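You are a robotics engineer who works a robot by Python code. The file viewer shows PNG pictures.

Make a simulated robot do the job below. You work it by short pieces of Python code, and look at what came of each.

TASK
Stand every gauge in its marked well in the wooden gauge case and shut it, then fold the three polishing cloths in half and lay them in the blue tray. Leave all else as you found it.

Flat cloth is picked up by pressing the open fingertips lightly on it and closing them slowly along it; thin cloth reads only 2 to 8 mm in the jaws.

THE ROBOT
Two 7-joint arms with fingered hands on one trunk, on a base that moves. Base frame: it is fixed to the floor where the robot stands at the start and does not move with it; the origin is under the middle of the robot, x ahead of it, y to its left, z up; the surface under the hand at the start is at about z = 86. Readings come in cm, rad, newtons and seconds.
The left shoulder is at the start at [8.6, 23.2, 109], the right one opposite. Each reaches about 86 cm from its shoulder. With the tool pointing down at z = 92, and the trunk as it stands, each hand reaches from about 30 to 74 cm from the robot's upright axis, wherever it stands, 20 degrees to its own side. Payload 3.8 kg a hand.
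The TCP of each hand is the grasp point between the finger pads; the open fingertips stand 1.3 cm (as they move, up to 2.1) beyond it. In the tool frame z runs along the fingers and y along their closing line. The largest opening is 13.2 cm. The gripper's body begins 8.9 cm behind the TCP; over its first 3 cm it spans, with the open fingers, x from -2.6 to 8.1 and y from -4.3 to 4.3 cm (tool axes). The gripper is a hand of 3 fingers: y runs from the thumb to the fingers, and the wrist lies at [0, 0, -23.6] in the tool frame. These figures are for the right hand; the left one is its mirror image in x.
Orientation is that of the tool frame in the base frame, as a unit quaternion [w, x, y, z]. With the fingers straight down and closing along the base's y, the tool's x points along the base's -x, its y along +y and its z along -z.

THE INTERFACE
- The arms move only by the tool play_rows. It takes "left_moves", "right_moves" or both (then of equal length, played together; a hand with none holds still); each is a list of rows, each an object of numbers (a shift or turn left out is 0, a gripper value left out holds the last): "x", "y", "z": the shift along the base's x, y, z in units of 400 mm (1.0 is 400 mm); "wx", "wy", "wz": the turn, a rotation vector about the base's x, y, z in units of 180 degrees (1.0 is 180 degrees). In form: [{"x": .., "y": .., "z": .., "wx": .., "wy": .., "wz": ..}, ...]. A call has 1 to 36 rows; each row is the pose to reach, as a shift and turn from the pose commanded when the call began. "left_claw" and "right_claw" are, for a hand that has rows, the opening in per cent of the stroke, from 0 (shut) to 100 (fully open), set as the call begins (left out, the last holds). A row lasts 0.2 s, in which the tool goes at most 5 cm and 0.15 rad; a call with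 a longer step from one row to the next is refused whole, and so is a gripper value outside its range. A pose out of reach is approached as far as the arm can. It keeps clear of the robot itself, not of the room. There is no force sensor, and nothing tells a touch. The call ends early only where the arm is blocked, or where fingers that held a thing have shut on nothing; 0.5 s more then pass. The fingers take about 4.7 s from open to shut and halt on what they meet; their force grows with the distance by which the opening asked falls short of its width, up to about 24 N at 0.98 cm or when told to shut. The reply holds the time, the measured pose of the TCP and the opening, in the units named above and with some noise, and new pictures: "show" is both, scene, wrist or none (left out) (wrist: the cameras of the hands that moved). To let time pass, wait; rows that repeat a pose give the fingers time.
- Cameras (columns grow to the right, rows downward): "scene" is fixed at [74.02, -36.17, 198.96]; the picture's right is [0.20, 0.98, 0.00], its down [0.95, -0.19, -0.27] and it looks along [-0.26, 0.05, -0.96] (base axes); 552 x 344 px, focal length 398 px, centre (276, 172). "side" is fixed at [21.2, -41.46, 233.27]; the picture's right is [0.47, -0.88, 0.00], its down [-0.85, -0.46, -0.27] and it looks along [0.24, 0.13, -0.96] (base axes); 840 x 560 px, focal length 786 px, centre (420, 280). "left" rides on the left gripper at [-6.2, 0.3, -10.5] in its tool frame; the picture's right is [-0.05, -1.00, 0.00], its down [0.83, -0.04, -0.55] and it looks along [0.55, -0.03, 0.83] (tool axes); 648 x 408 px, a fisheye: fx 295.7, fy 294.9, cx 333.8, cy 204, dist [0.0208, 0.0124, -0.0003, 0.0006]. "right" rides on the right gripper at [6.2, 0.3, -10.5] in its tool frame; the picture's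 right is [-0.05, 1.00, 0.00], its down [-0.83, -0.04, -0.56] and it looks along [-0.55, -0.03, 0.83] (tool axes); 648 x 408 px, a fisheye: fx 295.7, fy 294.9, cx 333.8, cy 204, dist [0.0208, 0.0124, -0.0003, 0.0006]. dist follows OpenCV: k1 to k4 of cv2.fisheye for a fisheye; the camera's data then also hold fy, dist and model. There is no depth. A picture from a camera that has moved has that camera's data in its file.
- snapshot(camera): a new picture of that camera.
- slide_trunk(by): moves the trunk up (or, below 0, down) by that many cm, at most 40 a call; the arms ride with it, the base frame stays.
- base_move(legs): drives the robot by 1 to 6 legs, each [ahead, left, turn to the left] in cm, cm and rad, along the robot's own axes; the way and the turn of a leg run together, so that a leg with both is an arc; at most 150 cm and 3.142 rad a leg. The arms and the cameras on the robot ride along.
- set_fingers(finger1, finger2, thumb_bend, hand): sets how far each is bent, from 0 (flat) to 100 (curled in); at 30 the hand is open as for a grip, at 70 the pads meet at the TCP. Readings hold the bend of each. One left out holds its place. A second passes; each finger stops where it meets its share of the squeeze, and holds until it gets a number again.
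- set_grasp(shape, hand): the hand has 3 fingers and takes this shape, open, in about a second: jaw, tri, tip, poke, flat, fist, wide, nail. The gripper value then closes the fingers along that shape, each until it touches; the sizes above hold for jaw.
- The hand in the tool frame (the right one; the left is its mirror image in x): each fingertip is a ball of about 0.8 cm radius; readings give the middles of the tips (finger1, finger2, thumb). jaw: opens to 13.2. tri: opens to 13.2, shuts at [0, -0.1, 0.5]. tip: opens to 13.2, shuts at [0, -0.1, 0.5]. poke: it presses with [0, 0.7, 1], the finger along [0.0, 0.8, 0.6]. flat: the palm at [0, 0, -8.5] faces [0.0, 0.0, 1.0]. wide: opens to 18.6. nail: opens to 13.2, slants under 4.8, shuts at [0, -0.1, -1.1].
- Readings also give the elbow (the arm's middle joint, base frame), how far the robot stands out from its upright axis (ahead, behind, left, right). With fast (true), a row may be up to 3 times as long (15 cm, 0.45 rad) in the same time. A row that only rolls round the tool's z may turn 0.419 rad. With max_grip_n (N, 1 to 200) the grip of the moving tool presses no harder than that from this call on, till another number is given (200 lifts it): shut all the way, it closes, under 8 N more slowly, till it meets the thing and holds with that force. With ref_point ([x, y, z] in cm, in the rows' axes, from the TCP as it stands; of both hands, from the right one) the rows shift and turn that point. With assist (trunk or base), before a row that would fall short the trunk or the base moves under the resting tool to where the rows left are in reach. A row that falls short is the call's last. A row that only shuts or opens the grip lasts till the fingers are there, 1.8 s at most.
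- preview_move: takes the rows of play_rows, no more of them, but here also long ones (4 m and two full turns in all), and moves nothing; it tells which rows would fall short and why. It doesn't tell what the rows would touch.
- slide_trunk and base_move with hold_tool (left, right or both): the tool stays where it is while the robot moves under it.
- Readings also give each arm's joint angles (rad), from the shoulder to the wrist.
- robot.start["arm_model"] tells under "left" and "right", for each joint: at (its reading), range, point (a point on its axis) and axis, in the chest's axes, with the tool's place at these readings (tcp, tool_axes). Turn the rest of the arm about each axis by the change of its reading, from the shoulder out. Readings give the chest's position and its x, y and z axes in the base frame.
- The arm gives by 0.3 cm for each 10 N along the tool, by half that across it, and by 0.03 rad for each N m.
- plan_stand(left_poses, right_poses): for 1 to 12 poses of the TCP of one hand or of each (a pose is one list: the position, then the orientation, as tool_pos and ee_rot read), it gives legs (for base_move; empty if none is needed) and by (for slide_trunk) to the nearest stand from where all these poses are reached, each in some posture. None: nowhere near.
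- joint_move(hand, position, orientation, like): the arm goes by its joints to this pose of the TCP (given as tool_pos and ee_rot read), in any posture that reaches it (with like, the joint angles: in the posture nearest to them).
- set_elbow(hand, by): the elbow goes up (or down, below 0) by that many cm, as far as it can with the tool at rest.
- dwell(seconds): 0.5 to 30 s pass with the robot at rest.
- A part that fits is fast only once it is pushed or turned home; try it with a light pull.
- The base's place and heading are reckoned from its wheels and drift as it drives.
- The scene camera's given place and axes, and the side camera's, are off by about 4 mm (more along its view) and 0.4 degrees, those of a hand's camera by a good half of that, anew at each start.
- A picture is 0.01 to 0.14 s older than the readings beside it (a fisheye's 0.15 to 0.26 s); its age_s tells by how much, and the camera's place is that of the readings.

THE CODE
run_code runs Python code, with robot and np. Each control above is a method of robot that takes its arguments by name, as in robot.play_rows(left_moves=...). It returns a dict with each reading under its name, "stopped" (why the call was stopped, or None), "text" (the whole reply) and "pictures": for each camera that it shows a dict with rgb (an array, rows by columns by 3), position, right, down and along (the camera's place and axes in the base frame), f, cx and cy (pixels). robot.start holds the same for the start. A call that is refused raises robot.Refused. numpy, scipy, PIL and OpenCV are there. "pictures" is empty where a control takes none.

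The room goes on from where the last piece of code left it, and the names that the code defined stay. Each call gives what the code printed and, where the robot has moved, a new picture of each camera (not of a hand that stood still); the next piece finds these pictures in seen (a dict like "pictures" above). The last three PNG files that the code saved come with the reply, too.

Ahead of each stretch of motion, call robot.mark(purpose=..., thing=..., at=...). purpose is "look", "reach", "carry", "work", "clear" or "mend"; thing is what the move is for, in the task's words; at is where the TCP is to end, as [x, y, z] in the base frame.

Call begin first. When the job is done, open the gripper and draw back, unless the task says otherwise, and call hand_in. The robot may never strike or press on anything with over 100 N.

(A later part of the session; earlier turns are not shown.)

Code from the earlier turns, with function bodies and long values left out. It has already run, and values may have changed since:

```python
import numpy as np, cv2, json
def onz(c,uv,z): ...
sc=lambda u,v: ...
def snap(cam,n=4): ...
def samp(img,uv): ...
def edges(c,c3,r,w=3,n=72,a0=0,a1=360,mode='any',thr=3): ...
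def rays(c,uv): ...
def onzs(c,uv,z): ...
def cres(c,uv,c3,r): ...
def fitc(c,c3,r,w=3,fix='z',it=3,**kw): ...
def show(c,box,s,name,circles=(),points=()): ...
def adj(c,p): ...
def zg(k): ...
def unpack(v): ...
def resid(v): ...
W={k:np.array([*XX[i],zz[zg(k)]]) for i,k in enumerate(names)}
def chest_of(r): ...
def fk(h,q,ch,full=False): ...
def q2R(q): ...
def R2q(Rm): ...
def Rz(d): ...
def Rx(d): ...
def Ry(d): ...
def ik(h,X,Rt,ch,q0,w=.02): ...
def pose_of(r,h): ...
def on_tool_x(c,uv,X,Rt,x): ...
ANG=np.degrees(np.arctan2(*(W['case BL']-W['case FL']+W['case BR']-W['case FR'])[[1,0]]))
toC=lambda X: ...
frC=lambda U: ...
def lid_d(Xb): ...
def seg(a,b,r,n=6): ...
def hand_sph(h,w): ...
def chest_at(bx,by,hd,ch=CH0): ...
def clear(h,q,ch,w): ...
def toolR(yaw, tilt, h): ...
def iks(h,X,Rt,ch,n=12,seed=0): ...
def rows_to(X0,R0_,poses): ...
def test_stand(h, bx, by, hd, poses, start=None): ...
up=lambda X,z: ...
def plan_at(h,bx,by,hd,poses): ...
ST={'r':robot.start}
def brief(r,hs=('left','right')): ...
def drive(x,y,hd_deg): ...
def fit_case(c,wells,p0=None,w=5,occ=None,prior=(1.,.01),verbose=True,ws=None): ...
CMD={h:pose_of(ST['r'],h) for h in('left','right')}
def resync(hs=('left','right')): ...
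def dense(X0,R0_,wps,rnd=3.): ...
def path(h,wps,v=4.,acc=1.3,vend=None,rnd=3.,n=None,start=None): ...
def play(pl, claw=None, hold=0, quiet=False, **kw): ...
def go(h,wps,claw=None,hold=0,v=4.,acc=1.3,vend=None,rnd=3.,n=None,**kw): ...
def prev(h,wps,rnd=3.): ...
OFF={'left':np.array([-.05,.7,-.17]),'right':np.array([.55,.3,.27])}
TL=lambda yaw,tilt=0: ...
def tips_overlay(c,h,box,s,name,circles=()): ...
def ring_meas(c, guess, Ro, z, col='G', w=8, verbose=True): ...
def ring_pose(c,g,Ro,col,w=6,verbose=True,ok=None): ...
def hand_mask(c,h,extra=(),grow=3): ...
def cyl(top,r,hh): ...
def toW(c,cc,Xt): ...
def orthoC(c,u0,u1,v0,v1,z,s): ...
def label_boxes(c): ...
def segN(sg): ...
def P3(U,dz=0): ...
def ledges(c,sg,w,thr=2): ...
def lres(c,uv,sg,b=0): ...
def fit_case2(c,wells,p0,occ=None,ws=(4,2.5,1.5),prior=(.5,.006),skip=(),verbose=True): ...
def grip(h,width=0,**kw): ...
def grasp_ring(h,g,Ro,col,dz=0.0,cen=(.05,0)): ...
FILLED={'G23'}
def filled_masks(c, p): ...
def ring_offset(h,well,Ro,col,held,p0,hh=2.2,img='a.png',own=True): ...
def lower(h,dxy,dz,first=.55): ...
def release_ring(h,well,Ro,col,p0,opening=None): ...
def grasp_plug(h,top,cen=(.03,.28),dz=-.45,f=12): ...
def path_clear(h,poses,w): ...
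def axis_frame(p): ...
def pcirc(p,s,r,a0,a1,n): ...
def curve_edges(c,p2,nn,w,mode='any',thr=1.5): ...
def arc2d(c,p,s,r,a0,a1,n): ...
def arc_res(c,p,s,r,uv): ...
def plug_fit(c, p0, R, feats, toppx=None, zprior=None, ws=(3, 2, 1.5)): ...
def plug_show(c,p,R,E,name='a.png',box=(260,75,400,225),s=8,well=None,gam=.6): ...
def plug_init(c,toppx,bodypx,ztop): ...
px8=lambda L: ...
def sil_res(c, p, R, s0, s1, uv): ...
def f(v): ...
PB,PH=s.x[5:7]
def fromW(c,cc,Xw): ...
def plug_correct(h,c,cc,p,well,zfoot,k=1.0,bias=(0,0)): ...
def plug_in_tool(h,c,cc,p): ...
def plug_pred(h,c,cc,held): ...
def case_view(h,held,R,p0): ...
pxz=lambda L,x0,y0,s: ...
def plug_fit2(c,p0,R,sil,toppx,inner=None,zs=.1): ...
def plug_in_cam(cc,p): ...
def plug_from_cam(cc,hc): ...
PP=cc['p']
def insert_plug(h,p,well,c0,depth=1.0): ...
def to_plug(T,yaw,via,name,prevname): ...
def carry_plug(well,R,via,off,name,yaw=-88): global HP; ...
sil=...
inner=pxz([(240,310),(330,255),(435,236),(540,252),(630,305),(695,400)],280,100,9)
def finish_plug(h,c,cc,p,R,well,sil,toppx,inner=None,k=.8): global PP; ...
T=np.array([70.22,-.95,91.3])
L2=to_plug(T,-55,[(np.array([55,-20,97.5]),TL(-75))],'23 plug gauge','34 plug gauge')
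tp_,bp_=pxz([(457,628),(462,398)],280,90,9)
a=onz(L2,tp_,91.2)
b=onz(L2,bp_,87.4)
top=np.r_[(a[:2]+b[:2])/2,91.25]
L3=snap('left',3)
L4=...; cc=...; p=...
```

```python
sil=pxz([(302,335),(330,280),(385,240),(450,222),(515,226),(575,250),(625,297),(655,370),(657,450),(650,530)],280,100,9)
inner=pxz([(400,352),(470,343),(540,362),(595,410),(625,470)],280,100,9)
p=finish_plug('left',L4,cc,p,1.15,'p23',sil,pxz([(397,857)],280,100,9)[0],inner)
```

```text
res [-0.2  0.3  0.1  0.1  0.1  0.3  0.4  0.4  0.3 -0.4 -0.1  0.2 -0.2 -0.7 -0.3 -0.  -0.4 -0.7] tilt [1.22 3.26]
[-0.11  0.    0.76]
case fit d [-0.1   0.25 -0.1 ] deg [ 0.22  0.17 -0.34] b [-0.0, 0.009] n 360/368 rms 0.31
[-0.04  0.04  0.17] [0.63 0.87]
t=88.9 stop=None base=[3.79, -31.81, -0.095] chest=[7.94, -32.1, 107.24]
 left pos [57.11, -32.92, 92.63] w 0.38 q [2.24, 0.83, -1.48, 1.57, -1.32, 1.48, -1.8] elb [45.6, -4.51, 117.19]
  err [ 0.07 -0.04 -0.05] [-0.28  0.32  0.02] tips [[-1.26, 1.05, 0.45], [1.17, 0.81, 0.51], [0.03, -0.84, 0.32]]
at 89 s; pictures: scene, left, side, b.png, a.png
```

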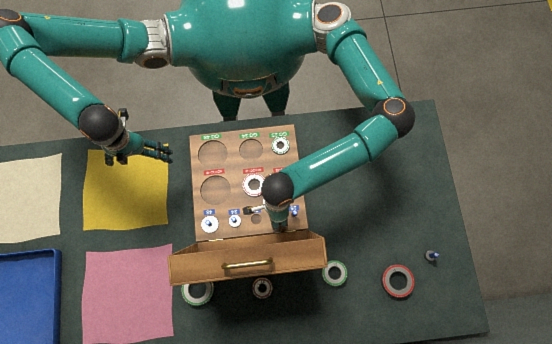

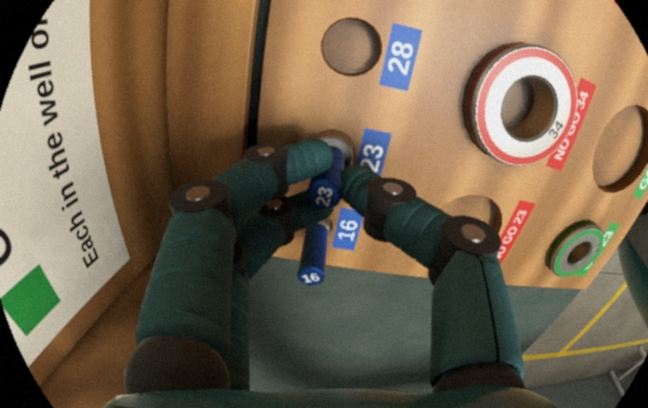

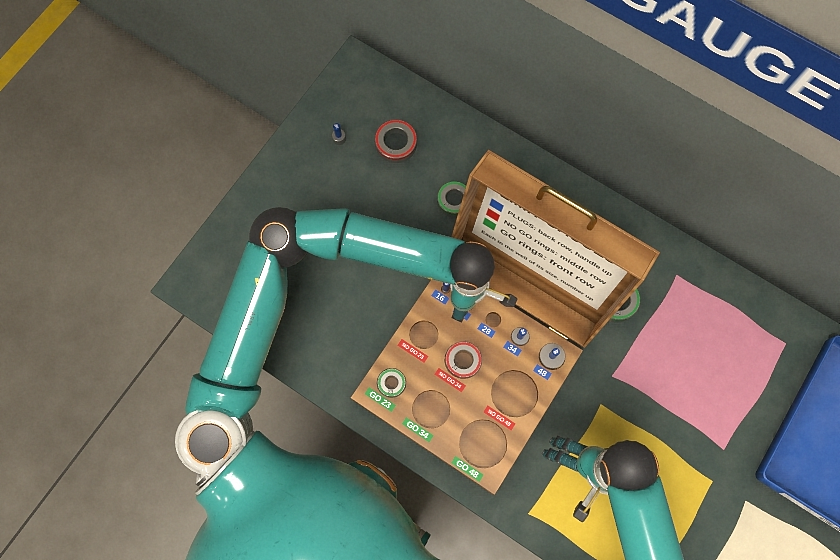

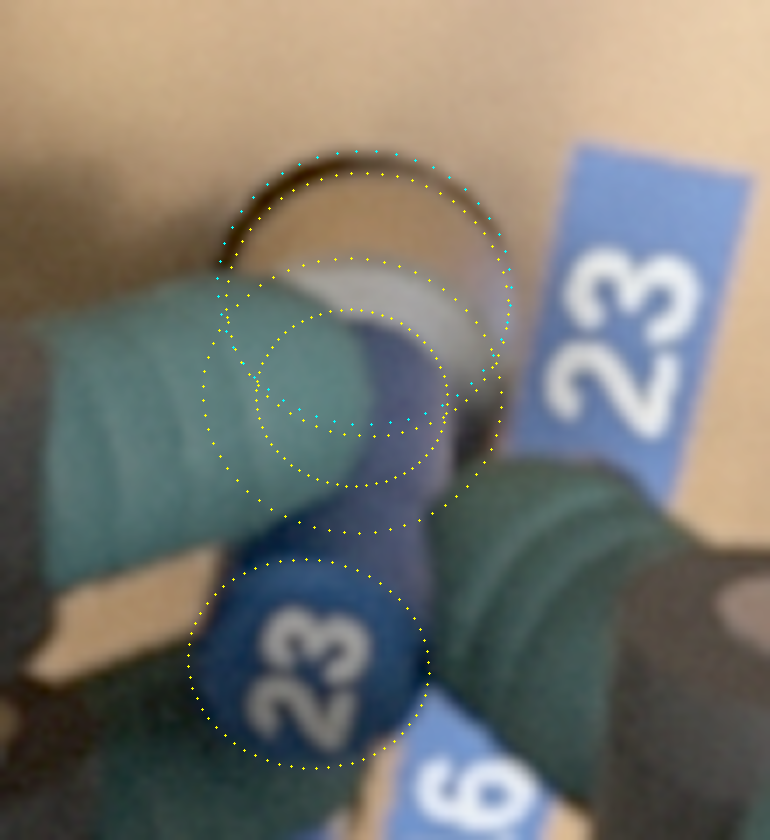

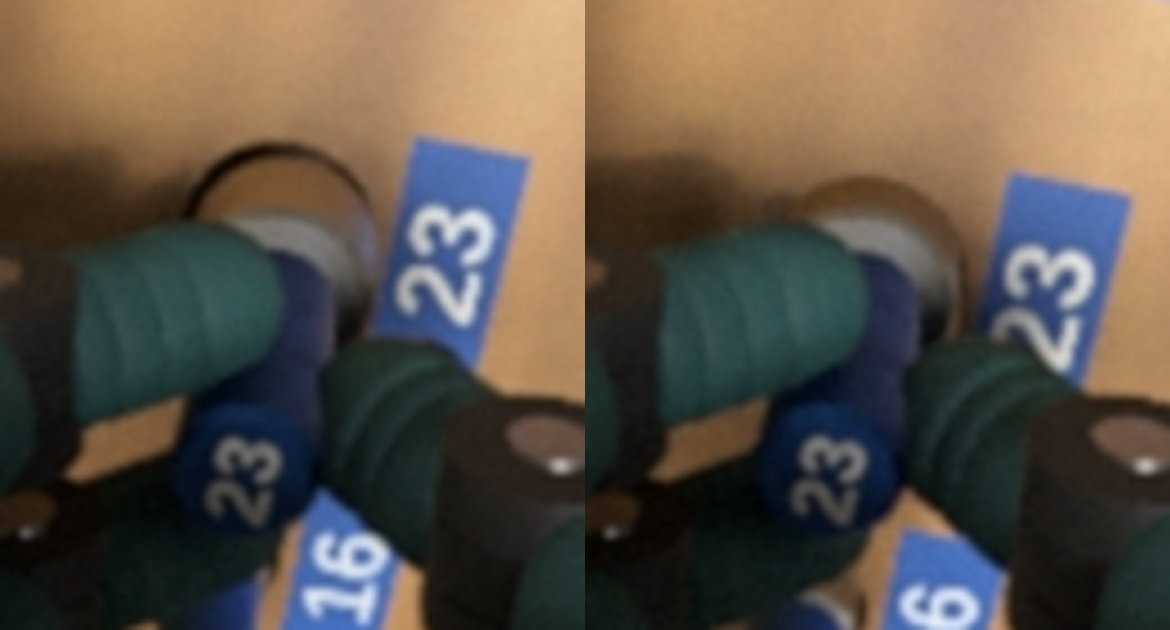

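```python
qn=np.array(ST['r']['left_joint angles'])
res=[]
for ub in(-24.5,):
  for vb in(6,10,14,18):
    for hd in(-45,-55,-65):
        b=frC([ub,vb,0]); ch=chest_at(b[0],b[1],hd+ANG); row=[]
        for tilt,phi in((30,20),(30,30),(33,25)):
            Rt=toolR(ANG-90-phi,tilt,'left'); X=W['rR23']+[0,0,-.3]
            q,e=ik('left',X,Rt,ch,np.array([1.9,1.5,-1.55,1.2,-.9,1.2,-2.7]))
            c=clear('left',q,ch,7); row.append('%.1f/%.1f e%.1f q7 %.2f z%.0f'%(c[0],c[1],e,q[6],c[3][3][2]))
        o=[]
        for X,yaw in((W['p28top'],-50),(W['rR48'],-60),(W['R48']+[0,0,2],-60),(W['G34']+[0,0,2],-70),(W['p28']+[0,0,5],-88)):
            q,e=ik('left',X,TL(yaw),ch,qn); o.append('%.1f(q2 %.2f q4 %.2f)'%(e,q[1],q[3]))
        print(vb,hd,row,' '.join(o))
```

```text
6 -45 ['2.9/0.6 e0.0 q7 -2.67 z112', '3.4/0.8 e0.0 q7 -2.86 z110', '3.2/1.6 e0.0 q7 -2.82 z111'] 0.0(q2 2.34 q4 1.60) 0.0(q2 2.02 q4 1.46) 0.0(q2 0.93 q4 1.69) 0.0(q2 1.06 q4 2.28) 0.0(q2 1.33 q4 1.83)
6 -55 ['2.9/0.6 e0.0 q7 -2.70 z114', '3.4/0.9 e0.0 q7 -2.90 z113', '3.2/1.7 e0.0 q7 -2.86 z113'] 0.0(q2 2.55 q4 1.59) 0.0(q2 2.29 q4 1.50) 0.0(q2 1.20 q4 1.88) 0.0(q2 1.28 q4 2.44) 0.0(q2 1.62 q4 1.99)
6 -65 ['2.9/0.2 e0.0 q7 -2.78 z116', '3.4/0.4 e0.0 q7 -2.98 z115', '3.2/1.3 e0.0 q7 -2.96 z116'] 0.0(q2 2.55 q4 1.54) 0.0(q2 2.54 q4 1.48) 0.0(q2 1.48 q4 2.06) 1.4(q2 1.36 q4 2.49) 0.0(q2 1.92 q4 2.12)
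10 -45 ['2.9/0.7 e0.0 q7 -2.65 z111', '3.4/0.7 e0.0 q7 -2.88 z110', '3.2/1.7 e0.0 q7 -2.80 z110'] 0.0(q2 2.28 q4 1.66) 0.0(q2 1.95 q4 1.48) 0.0(q2 0.81 q4 1.51) 0.0(q2 0.96 q4 2.13) 0.0(q2 1.20 q4 1.69)
10 -55 ['2.9/0.9 e0.0 q7 -2.65 z113', '3.4/1.2 e0.0 q7 -2.86 z112', '3.2/2.0 e0.0 q7 -2.81 z112'] 0.0(q2 2.55 q4 1.66) 0.0(q2 2.23 q4 1.54) 0.0(q2 1.09 q4 1.72) 0.0(q2 1.19 q4 2.30) 0.0(q2 1.49 q4 1.87)
10 -65 ['2.9/0.6 e0.0 q7 -2.72 z115', '3.4/0.9 e0.0 q7 -2.93 z114', '3.2/1.7 e0.0 q7 -2.89 z115'] 0.2(q2 2.55 q4 1.62) 0.0(q2 2.49 q4 1.54) 0.0(q2 1.37 q4 1.91) 0.0(q2 1.43 q4 2.45) 0.0(q2 1.79 q4 2.02)
14 -45 ['2.9/0.6 e0.0 q7 -2.65 z111', '3.4/0.3 e0.0 q7 -2.90 z110', '3.2/1.6 e0.0 q7 -2.81 z110'] 0.0(q2 2.22 q4 1.70) 0.0(q2 1.87 q4 1.48) 0.0(q2 0.69 q4 1.30) 0.0(q2 0.86 q4 1.98) 0.0(q2 1.08 q4 1.54)
14 -55 ['2.9/1.1 e0.0 q7 -2.62 z112', '3.4/1.3 e0.0 q7 -2.84 z111', '3.2/2.1 e0.0 q7 -2.77 z111'] 0.0(q2 2.50 q4 1.72) 0.0(q2 2.16 q4 1.56) 0.0(q2 0.97 q4 1.54) 0.0(q2 1.09 q4 2.15) 0.0(q2 1.37 q4 1.74)
14 -65 ['2.9/0.9 e0.0 q7 -2.66 z114', '3.4/1.3 e0.0 q7 -2.88 z113', '3.2/2.0 e0.0 q7 -2.83 z114'] 1.3(q2 2.55 q4 1.62) 0.0(q2 2.42 q4 1.57) 0.0(q2 1.26 q4 1.75) 0.0(q2 1.34 q4 2.31) 0.0(q2 1.66 q4 1.90)
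18 -45 ['2.9/0.2 e0.0 q7 -2.68 z110', '3.4/-1.4 e0.0 q7 -2.98 z107', '3.2/1.1 e0.0 q7 -2.85 z109'] 0.0(q2 2.15 q4 1.73) 0.0(q2 1.79 q4 1.46) 0.0(q2 0.54 q4 1.05) 0.0(q2 0.77 q4 1.81) 0.0(q2 0.95 q4 1.37)
18 -55 ['2.9/1.1 e0.0 q7 -2.61 z111', '3.4/1.2 e0.0 q7 -2.84 z110', '3.2/2.1 e0.0 q7 -2.76 z111'] 0.0(q2 2.43 q4 1.77) 0.0(q2 2.08 q4 1.56) 0.0(q2 0.85 q4 1.34) 0.0(q2 1.00 q4 2.00) 0.0(q2 1.24 q4 1.59)
18 -65 ['2.9/1.2 e0.0 q7 -2.62 z113', '3.4/1.5 e0.0 q7 -2.84 z112', '3.2/2.2 e0.0 q7 -2.79 z113'] 1.9(q2 2.55 q4 1.64) 0.0(q2 2.35 q4 1.59) 0.0(q2 1.14 q4 1.57) 0.0(q2 1.25 q4 2.17) 0.0(q2 1.54 q4 1.77)
at 89 s; pictures: none, as the robot has not moved
```

```python
wp=[(up(CMD['left'][0],97.5),None),(np.array([56.5,-19,97.5]),TL(-75)),(np.array([70,3.5,97.5]),TL(-55))]
s=prev('left',wp); p=path('left',wp,rnd=3); print(s,path_clear('left',p,3)); assert s.startswith('every')
robot.mark(purpose='clear',thing='23 plug gauge',at=[57.1,-32.9,97.5])
grip('left',2.6,quiet=True); c0=snap('left',2); show(c0,(220,60,440,260),3,'b.png')
robot.mark(purpose='reach',thing='28 plug gauge',at=[76.0,6.6,91.0])
play({'left':p})
b=frC([-24.5,15,0])-[.1,.4,0]
r=robot.base_move(legs=[drive(b[0],b[1],-52+ANG+.3)],hold_tool='left'); ST['r']=r; brief(r); print(r['text'][:300]); resync()
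```

```text
every row is in reach [1.4, 1.8, 2.3, 2.7, 3.3, 5.5, 4.3, 5.5, 8.3, 11.9, 15.6, 18.9, 21.0, 21.9]
t=93.2 stop=None base=[3.79, -31.81, -0.095] chest=[7.93, -32.11, 107.29]
 left pos [70.03, 3.53, 97.51] w 2.69 q [2.15, 1.24, -1.53, 0.92, -1.33, 1.7, -2.29] elb [40.91, 7.91, 116.7]
  err [0.03 0.03 0.01] [-0.1   0.31 -0.18] tips [[-1.28, 2.06, 0.54], [1.19, 2.1, 0.49], [-0.01, -2.21, 0.42]]
t=100.9 stop=None base=[8.17, -4.57, -0.988] chest=[10.84, -7.95, 107.29]
 left pos [70.59, 3.7, 97.47] w 2.69 q [2.16, 2.44, -1.52, 1.95, -1.31, 1.77, -1.55] elb [51.99, 26.31, 114.59]
 right pos [4.04, -51.35, 102.69] w 13.18 q [0.38, 2.24, 0.46, 2.08, 2.28, -1.52, -0.8] elb [-24.5, -42.79, 126.11]
time: 100.9
left_tool_pos: [70.59, 3.7, 97.47]
left_ee_rot: [0.0, 0.463, 0.886, -0.001]
left_grip_width: 2.69
left_shape: jaw
left_bend: [62.0, 62.0, 62.0]
left_fingertips: [[-1.28, 2.06, 0.54], [1.19, 2.1, 0.49], [-0.01, -2.21, 0.42]]
left_joint angles: [2.164, 2.442, -1.52, 1.946, -1.306, 1.766, -
at 101 s; pictures: scene, right, left, side, b.png
```

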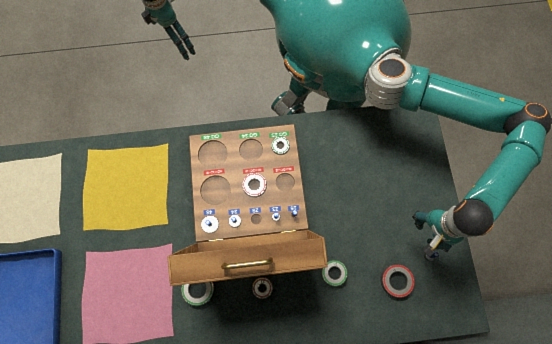

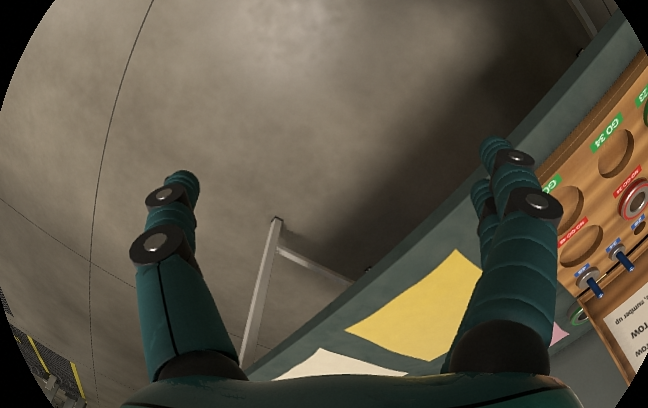

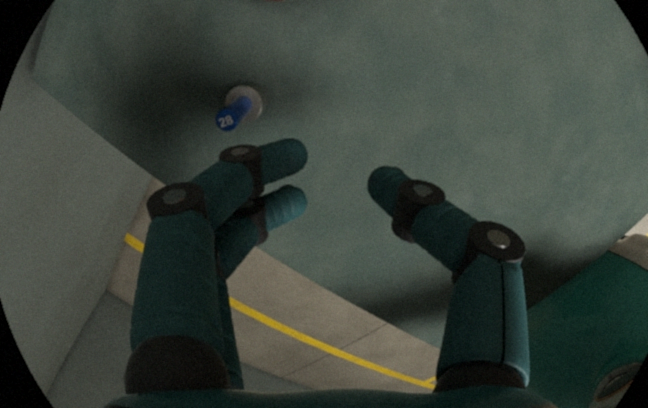

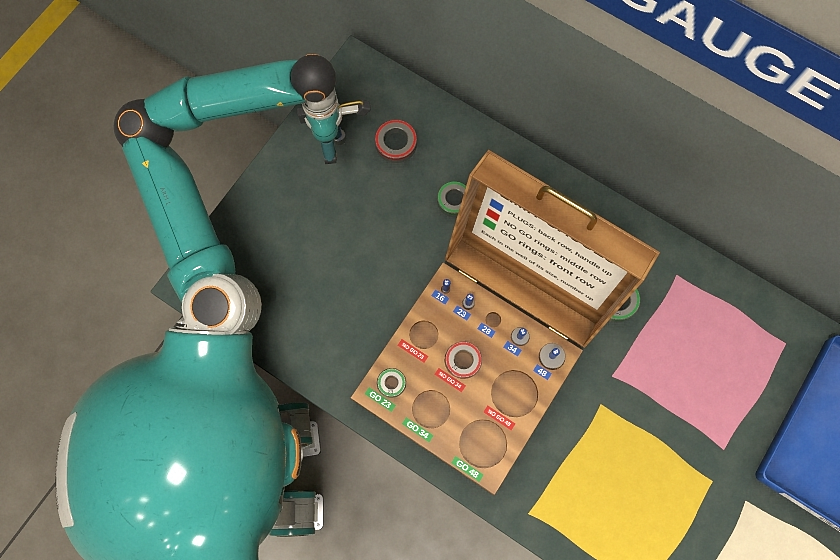

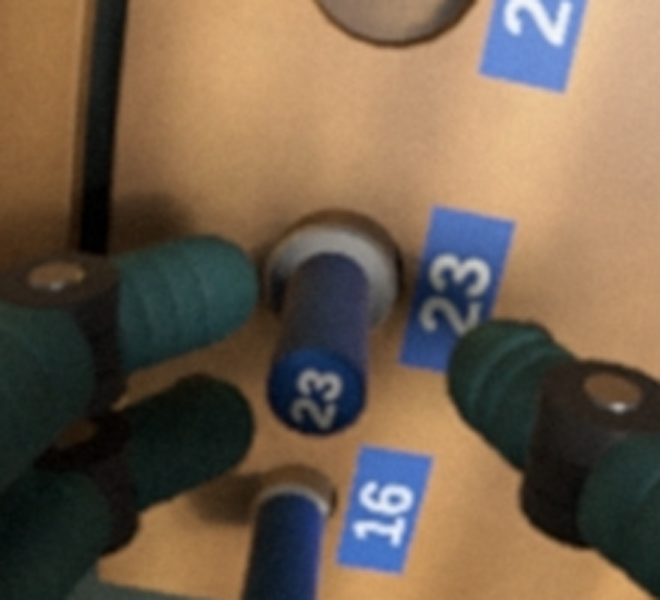

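```python
c=snap('left',3); T=onz(c,(225.8,121.3),91.25); print(T,onz(c,(243.5,103),87.4),W['p28top']-T)
Rp=TL(-55); Tt=T-Rp@np.array([0,.4,0]); wp=[(up(Tt,96),Rp),(up(Tt,94),None)]
s=prev('left',wp+[(up(Tt,90.8),None)]); print(s); assert s.startswith('every')
go('left',wp,rnd=2,vend=.7)
L2=snap('left',4)
plug_show(L2,np.r_[T-[0,0,PH],0,0],1.4,[],box=(280,90,390,210),s=9)
```

```text
[76.47  6.85 91.25] [76.51  6.7  87.4 ] [-0.19  0.26 -0.03]
every row is in reach
t=102.4 stop=None base=[8.17, -4.57, -0.988] chest=[10.8, -7.93, 107.26]
 left pos [76.11, 6.68, 94.0] w 2.69 q [2.13, 2.4, -1.66, 1.74, -1.36, 1.65, -1.75] elb [53.1, 25.39, 114.7]
  err [-0.04  0.06  0.  ] [ 0.05  0.1  -0.18] tips [[-1.28, 2.06, 0.54], [1.19, 2.1, 0.49], [-0.01, -2.21, 0.42]]
at 102 s; pictures: scene, left, side, a.png
```

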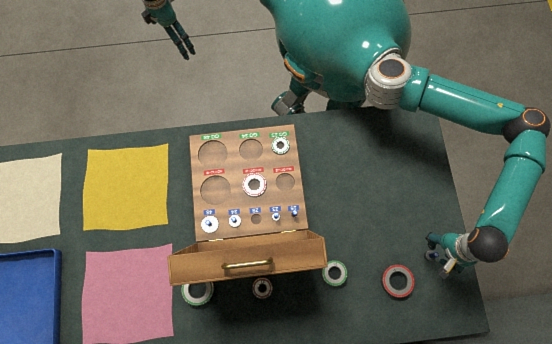

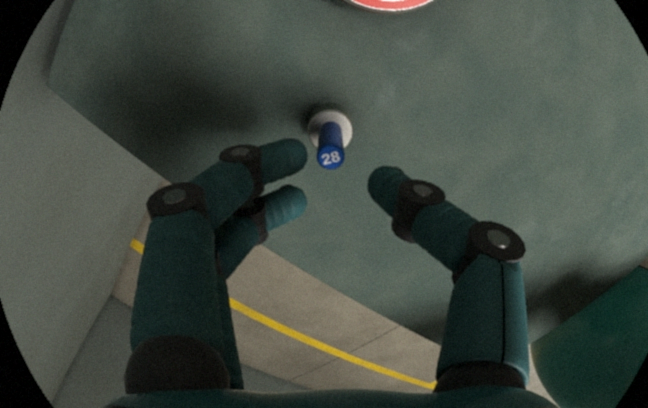

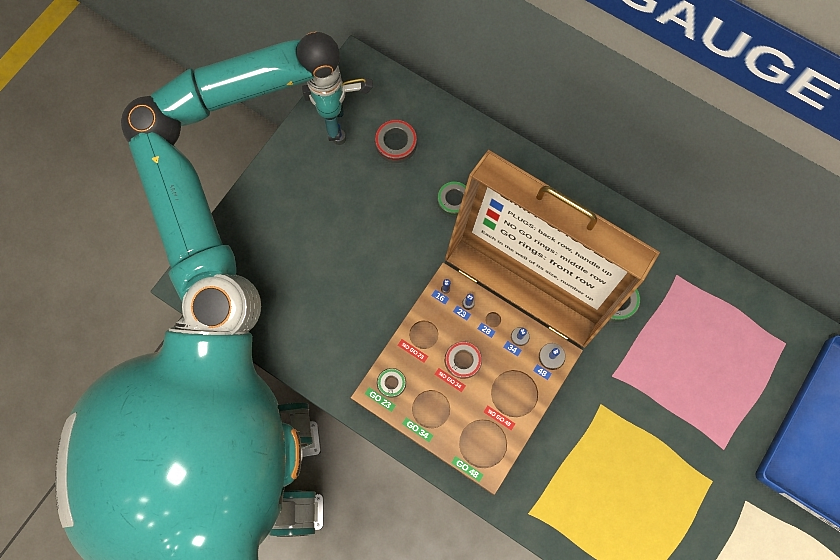

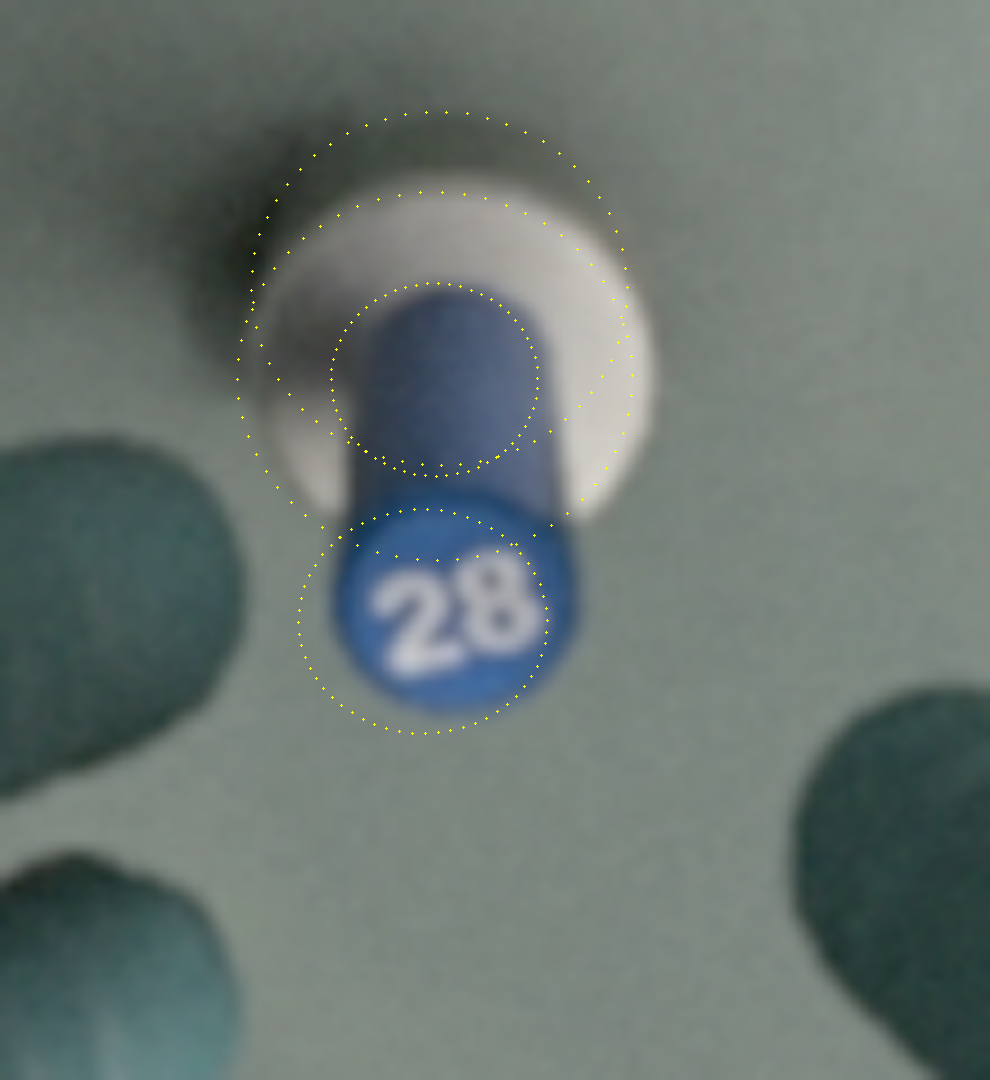

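```python
tp_,bp_=pxz([(455,604),(455,374)],280,90,9)
a=onz(L2,tp_,91.2); b=onz(L2,bp_,87.35); print(a,b)
top=np.r_[(a[:2]+b[:2])/2,91.25]
grasp_plug('left',top,cen=(0.02,.38),dz=-.4)
L3=snap('left',3); plug_show(L3,np.r_[top-[0,0,PH-.1],0,0],1.4,[],box=(280,100,390,220),s=7,name='b.png')
if .1<ST['r']['left_grip_width']<.9:
    PP=np.array([-.2,.4,-.05,-.004,0,-.005])
    L4,cc,p=carry_plug('p28',1.4,[(np.array([54,-21,98]),TL(-72)),(np.array([52.5,-33,98]),TL(-82))],[-.2,.35,-.03],'28 plug gauge')
```

```text
[76.4   6.66 91.2 ] [76.4   6.72 87.35]
t=105.7 stop=None base=[8.17, -4.57, -0.988] chest=[10.8, -7.92, 107.3]
 left pos [76.1, 6.48, 90.84] w 0.30 q [2.14, 2.4, -1.76, 1.77, -1.38, 1.56, -1.74] elb [53.09, 25.51, 114.29]
  err [-0.02  0.05 -0.01] [ 0.05  0.1  -0.18] tips [[-1.17, 1.24, 0.63], [1.21, 0.67, 0.37], [0.0, -0.88, 0.43]]
every row is in reach [26.2, 26.1, 26.0, 24.3, 21.1, 18.0, 15.1, 12.1, 9.2, 6.5, 4.6, 4.4, 6.0, 6.7, 6.3, 6.5, 6.6, 5.3, 3.5, 2.2, 1.6, 1.4, 1.3]
t=110.9 stop=None base=[8.17, -4.57, -0.988] chest=[10.8, -7.92, 107.34]
 left pos [56.87, -38.56, 94.34] w 0.14 q [2.14, 1.22, -1.44, 1.62, -1.31, 1.58, -1.25] elb [62.5, -9.09, 116.71]
  err [-0.01  0.03 -0.03] [-0.16  0.16 -0.06] tips [[-1.14, 1.22, 0.49], [1.21, 0.38, 0.42], [-0.07, -0.82, 0.34]]
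case fit d [ 0.03  0.41 -0.04] deg [-0.4   0.18 -0.21] b [-0.023, 0.011] n 410/428 rms 0.31
[ 0.18 -0.04  0.67] [0.32 2.75]
at 111 s; pictures: scene, left, side, b.png, a.png
```

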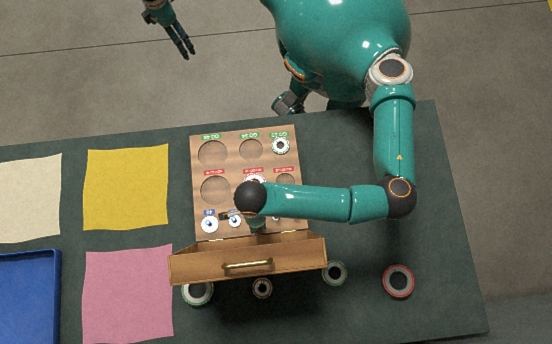

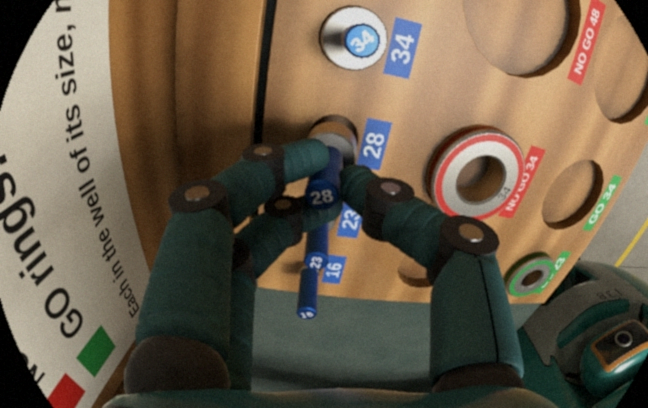

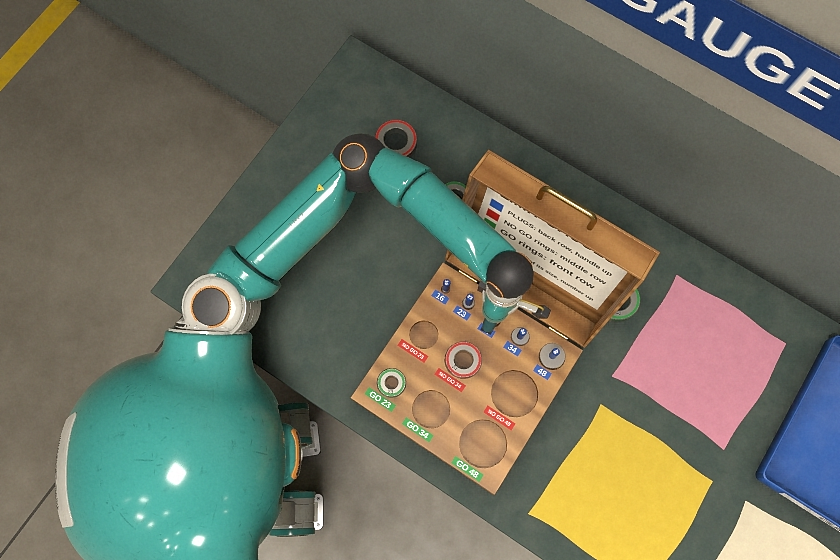

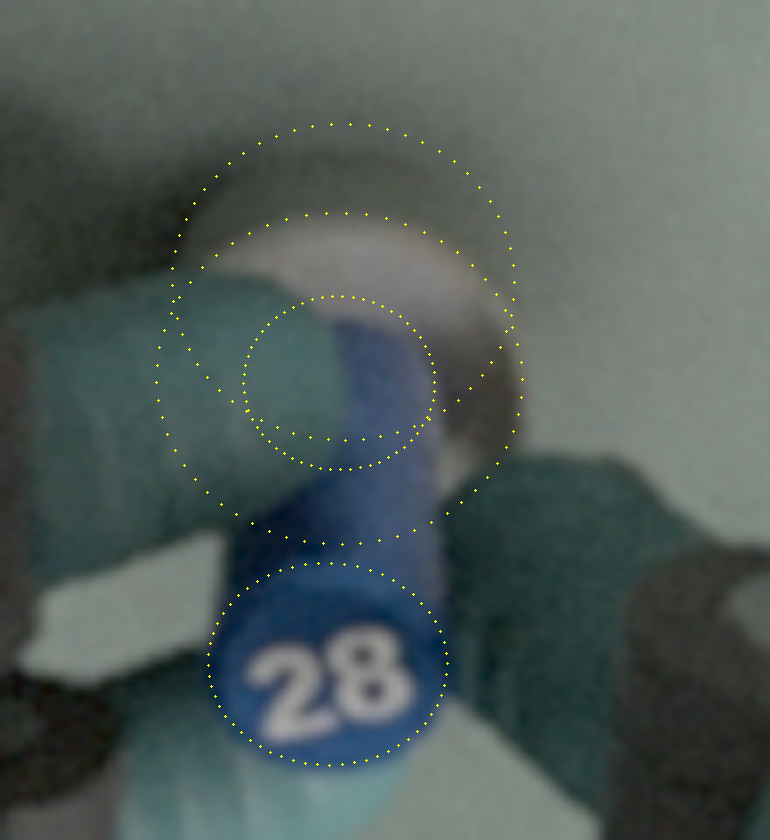

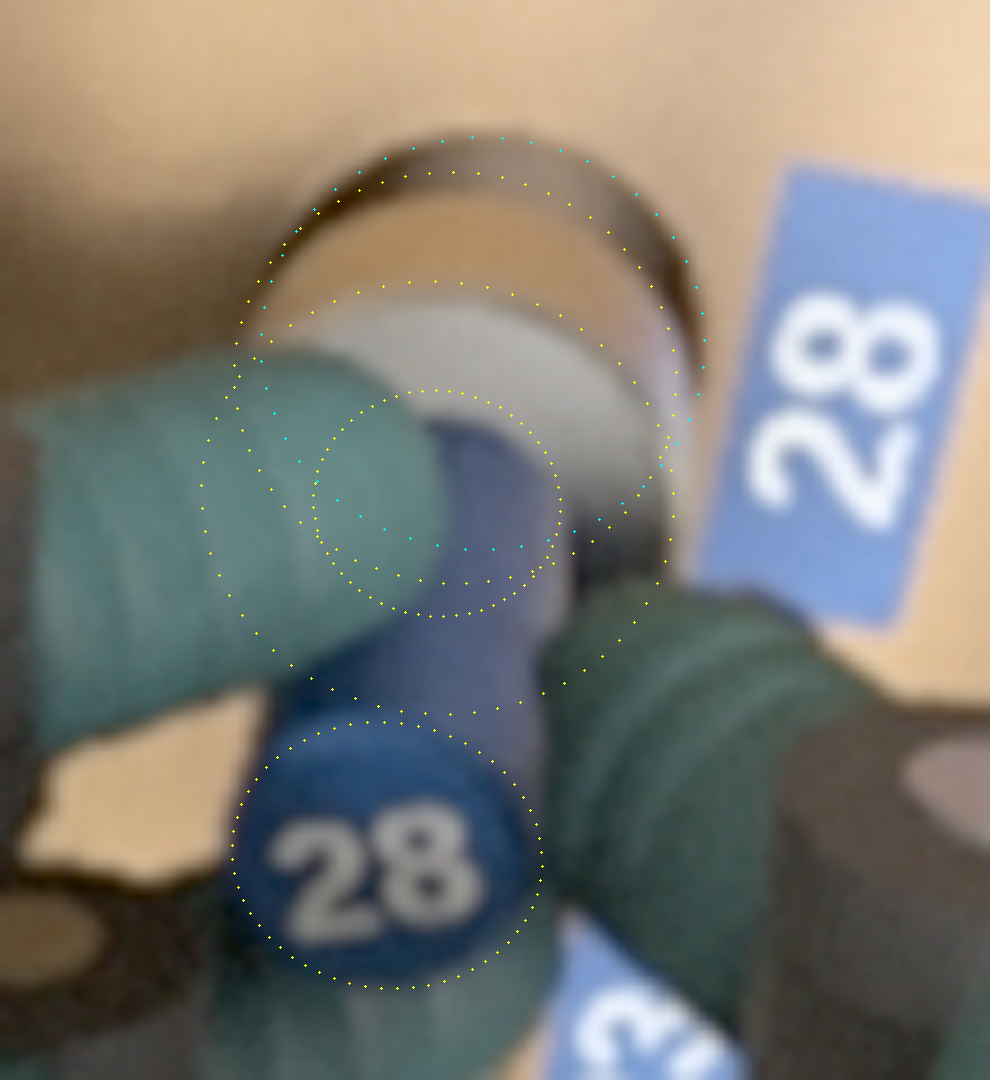

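```python
sil=pxz([(250,335),(285,272),(340,222),(410,196),(480,192),(550,212),(615,255),(665,320),(692,410),(688,500)],280,100,9)
inner=pxz([(320,337),(390,308),(460,303),(540,325),(605,375),(655,450)],280,100,9)
p=finish_plug('left',L4,cc,p,1.4,'p28',sil,pxz([(383,855)],280,100,9)[0],inner)
```

```text
res [ 0.2  0.2  0.3  0.2  0.2 -0.1 -0.2  0.   0.9  0.  -0.1  0.1 -0.  -0.4 -0.1  0.1 -0.  -0.5 -0.4] tilt [1.84 3.52]
[0.12 0.1  0.67]
case fit d [0.21 0.38 0.03] deg [-0.3   0.53 -0.18] b [-0.022, 0.012] n 396/407 rms 0.32
[0.02 0.08 0.31] [0.85 0.93]
t=113.2 stop=None base=[8.17, -4.57, -0.988] chest=[10.79, -7.91, 107.34]
 left pos [56.42, -38.56, 92.6] w 0.14 q [2.12, 1.23, -1.46, 1.69, -1.37, 1.54, -1.19] elb [62.7, -9.1, 116.31]
  err [-0.06  0.06 -0.03] [0.22 0.04 0.03] tips [[-1.14, 1.22, 0.49], [1.21, 0.41, 0.47], [-0.07, -0.82, 0.34]]
at 113 s; pictures: scene, left, side, b.png, a.png
```

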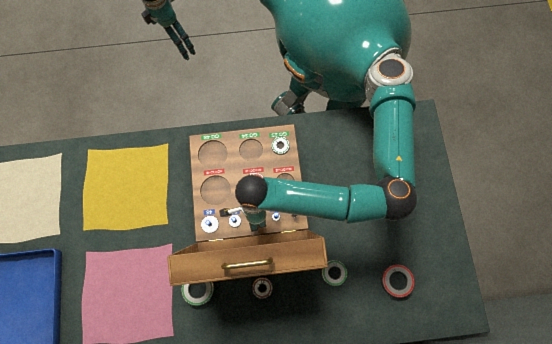

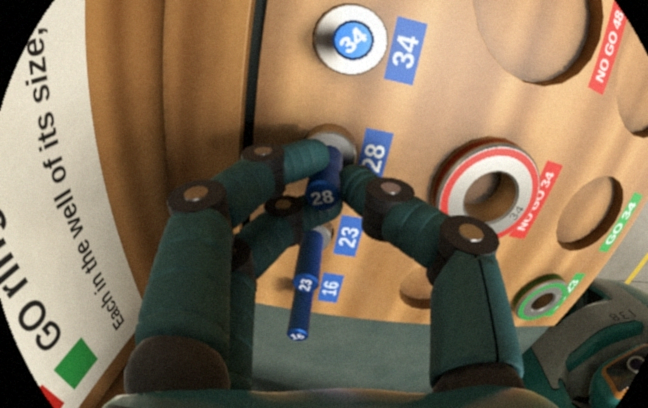

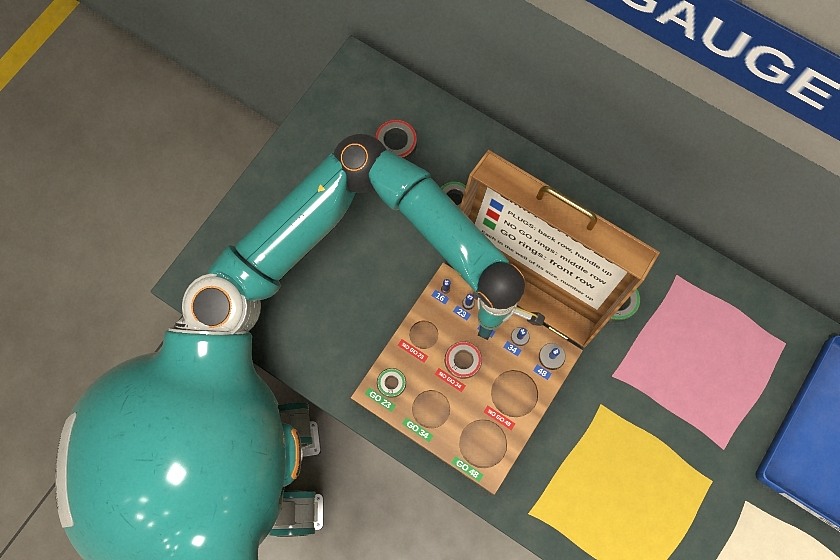

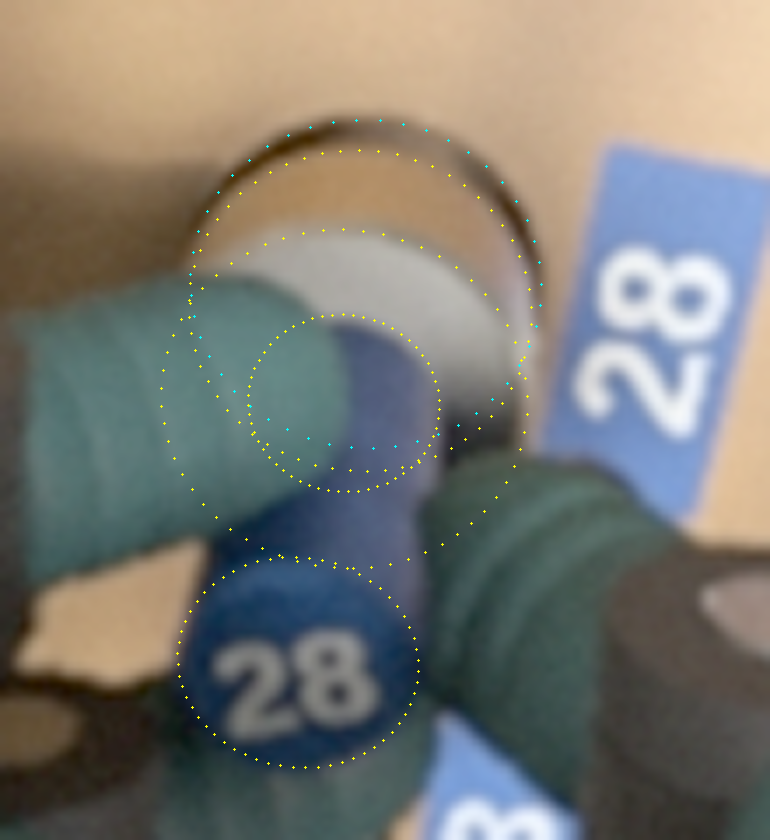

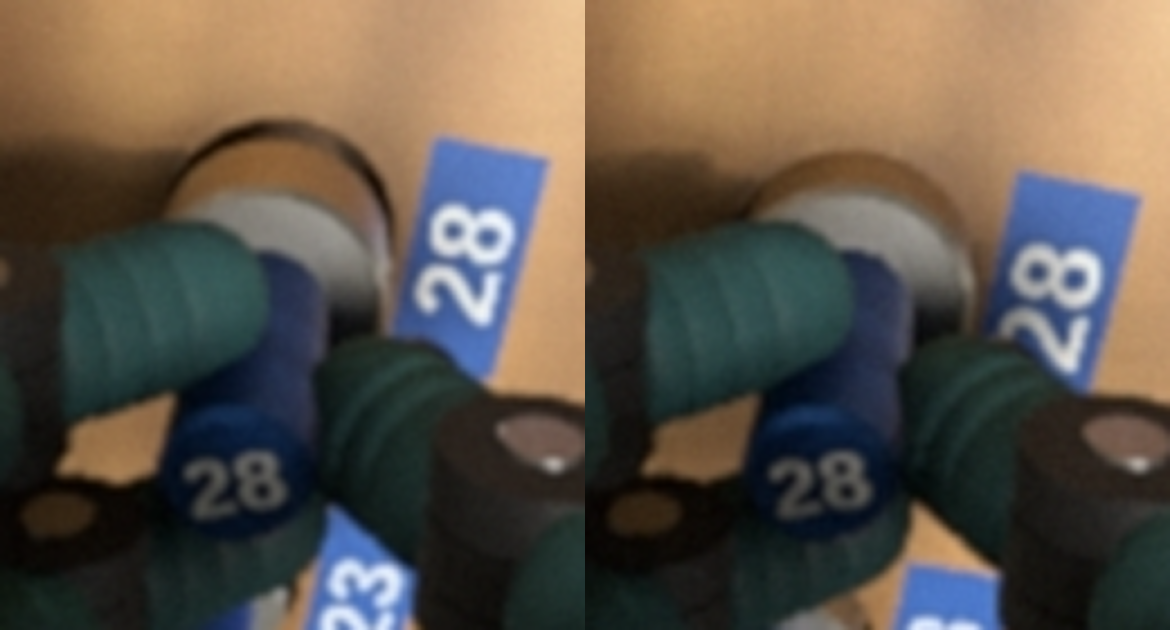

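```python
OFF['left']=np.array([-.05,.4,-.05])
def arm_clear(h,poses,w,step=1,q=None,ch=None):
    q=np.array(ST['r'][h+'_joint angles']) if q is None else q; ch=ch or chest_of(ST['r']); ch=(ch[0]+OFF[h],ch[1]); o=[]
    for X,Rt in poses[::step]:
        q,e=ik(h,X+OFF[h],Rt,ch,q); c=clear(h,q,ch,w); o.append((round(c[0],1),round(c[1],1))+((round(e,1),) if e>.2 else ()))
    ST['qpred']=q; return o
T=W['rR48']-[-.15,.42,-.1]
wp=[(up(CMD['left'][0],97.5),None),(np.array([54.5,-21,97.5]),TL(-72)),(np.array([66,-8,97]),TL(-62)),(up(T,95),TL(-55)),(up(T,92),None)]
s=prev('left',wp); p=path('left',wp,rnd=3); print(s,arm_clear('left',p,8)); assert s.startswith('every')
robot.mark(purpose='clear',thing='28 plug gauge',at=[56.4,-38.6,97.5])
grip('left',2.6,quiet=True); c0=snap('left',2); show(c0,(220,60,440,260),3,'b.png')
robot.mark(purpose='reach',thing='NO GO 48 ring gauge',at=[float(T[0]),float(T[1]),87.7])
play({'left':p},claw=10.8,max_grip_n=200)
L2=snap('left',4); X,Rt=pose_of(ST['r'],'left')
g,E=ring_pose(L2,T,4.28,'R',w=7); print('in tool',Rt.T@(g-X))
show(L2,(200,30,480,260),4.5,'a.png',points=E,circles=[(g-[0,0,.2],4.28)]);
```

```text
every row is in reach [(-0.1, 5.1), (0.3, 5.5), (0.9, 6.0), (1.6, 6.8), (2.4, 7.9), (3.1, 9.2), (4.7, 10.3), (5.0, 9.7), (3.3, 9.5), (4.3, 10.3), (7.2, 12.1), (9.9, 13.8), (11.3, 14.9), (13.5, 16.2), (16.3, 17.6), (18.4, 18.9), (18.7, 19.2), (18.8, 19.2)]
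t=118.6 stop=None base=[8.17, -4.57, -0.988] chest=[10.8, -7.93, 107.29]
 left pos [81.1, -3.98, 92.02] w 10.83 q [1.97, 2.06, -1.61, 1.52, -1.29, 1.51, -1.66] elb [59.8, 16.91, 116.59]
  err [-0.04  0.06  0.02] [0.05 0.1  0.08] tips [[-1.13, 6.17, 0.55], [1.13, 6.18, 0.53], [0.0, -6.37, 0.4]]
ring [80.84 -4.1  88.25] dr -0.020 n 179/180 rms 0.26
in tool [ 0.04 -0.28  3.77]
at 119 s; pictures: scene, left, side, b.png, a.png
```

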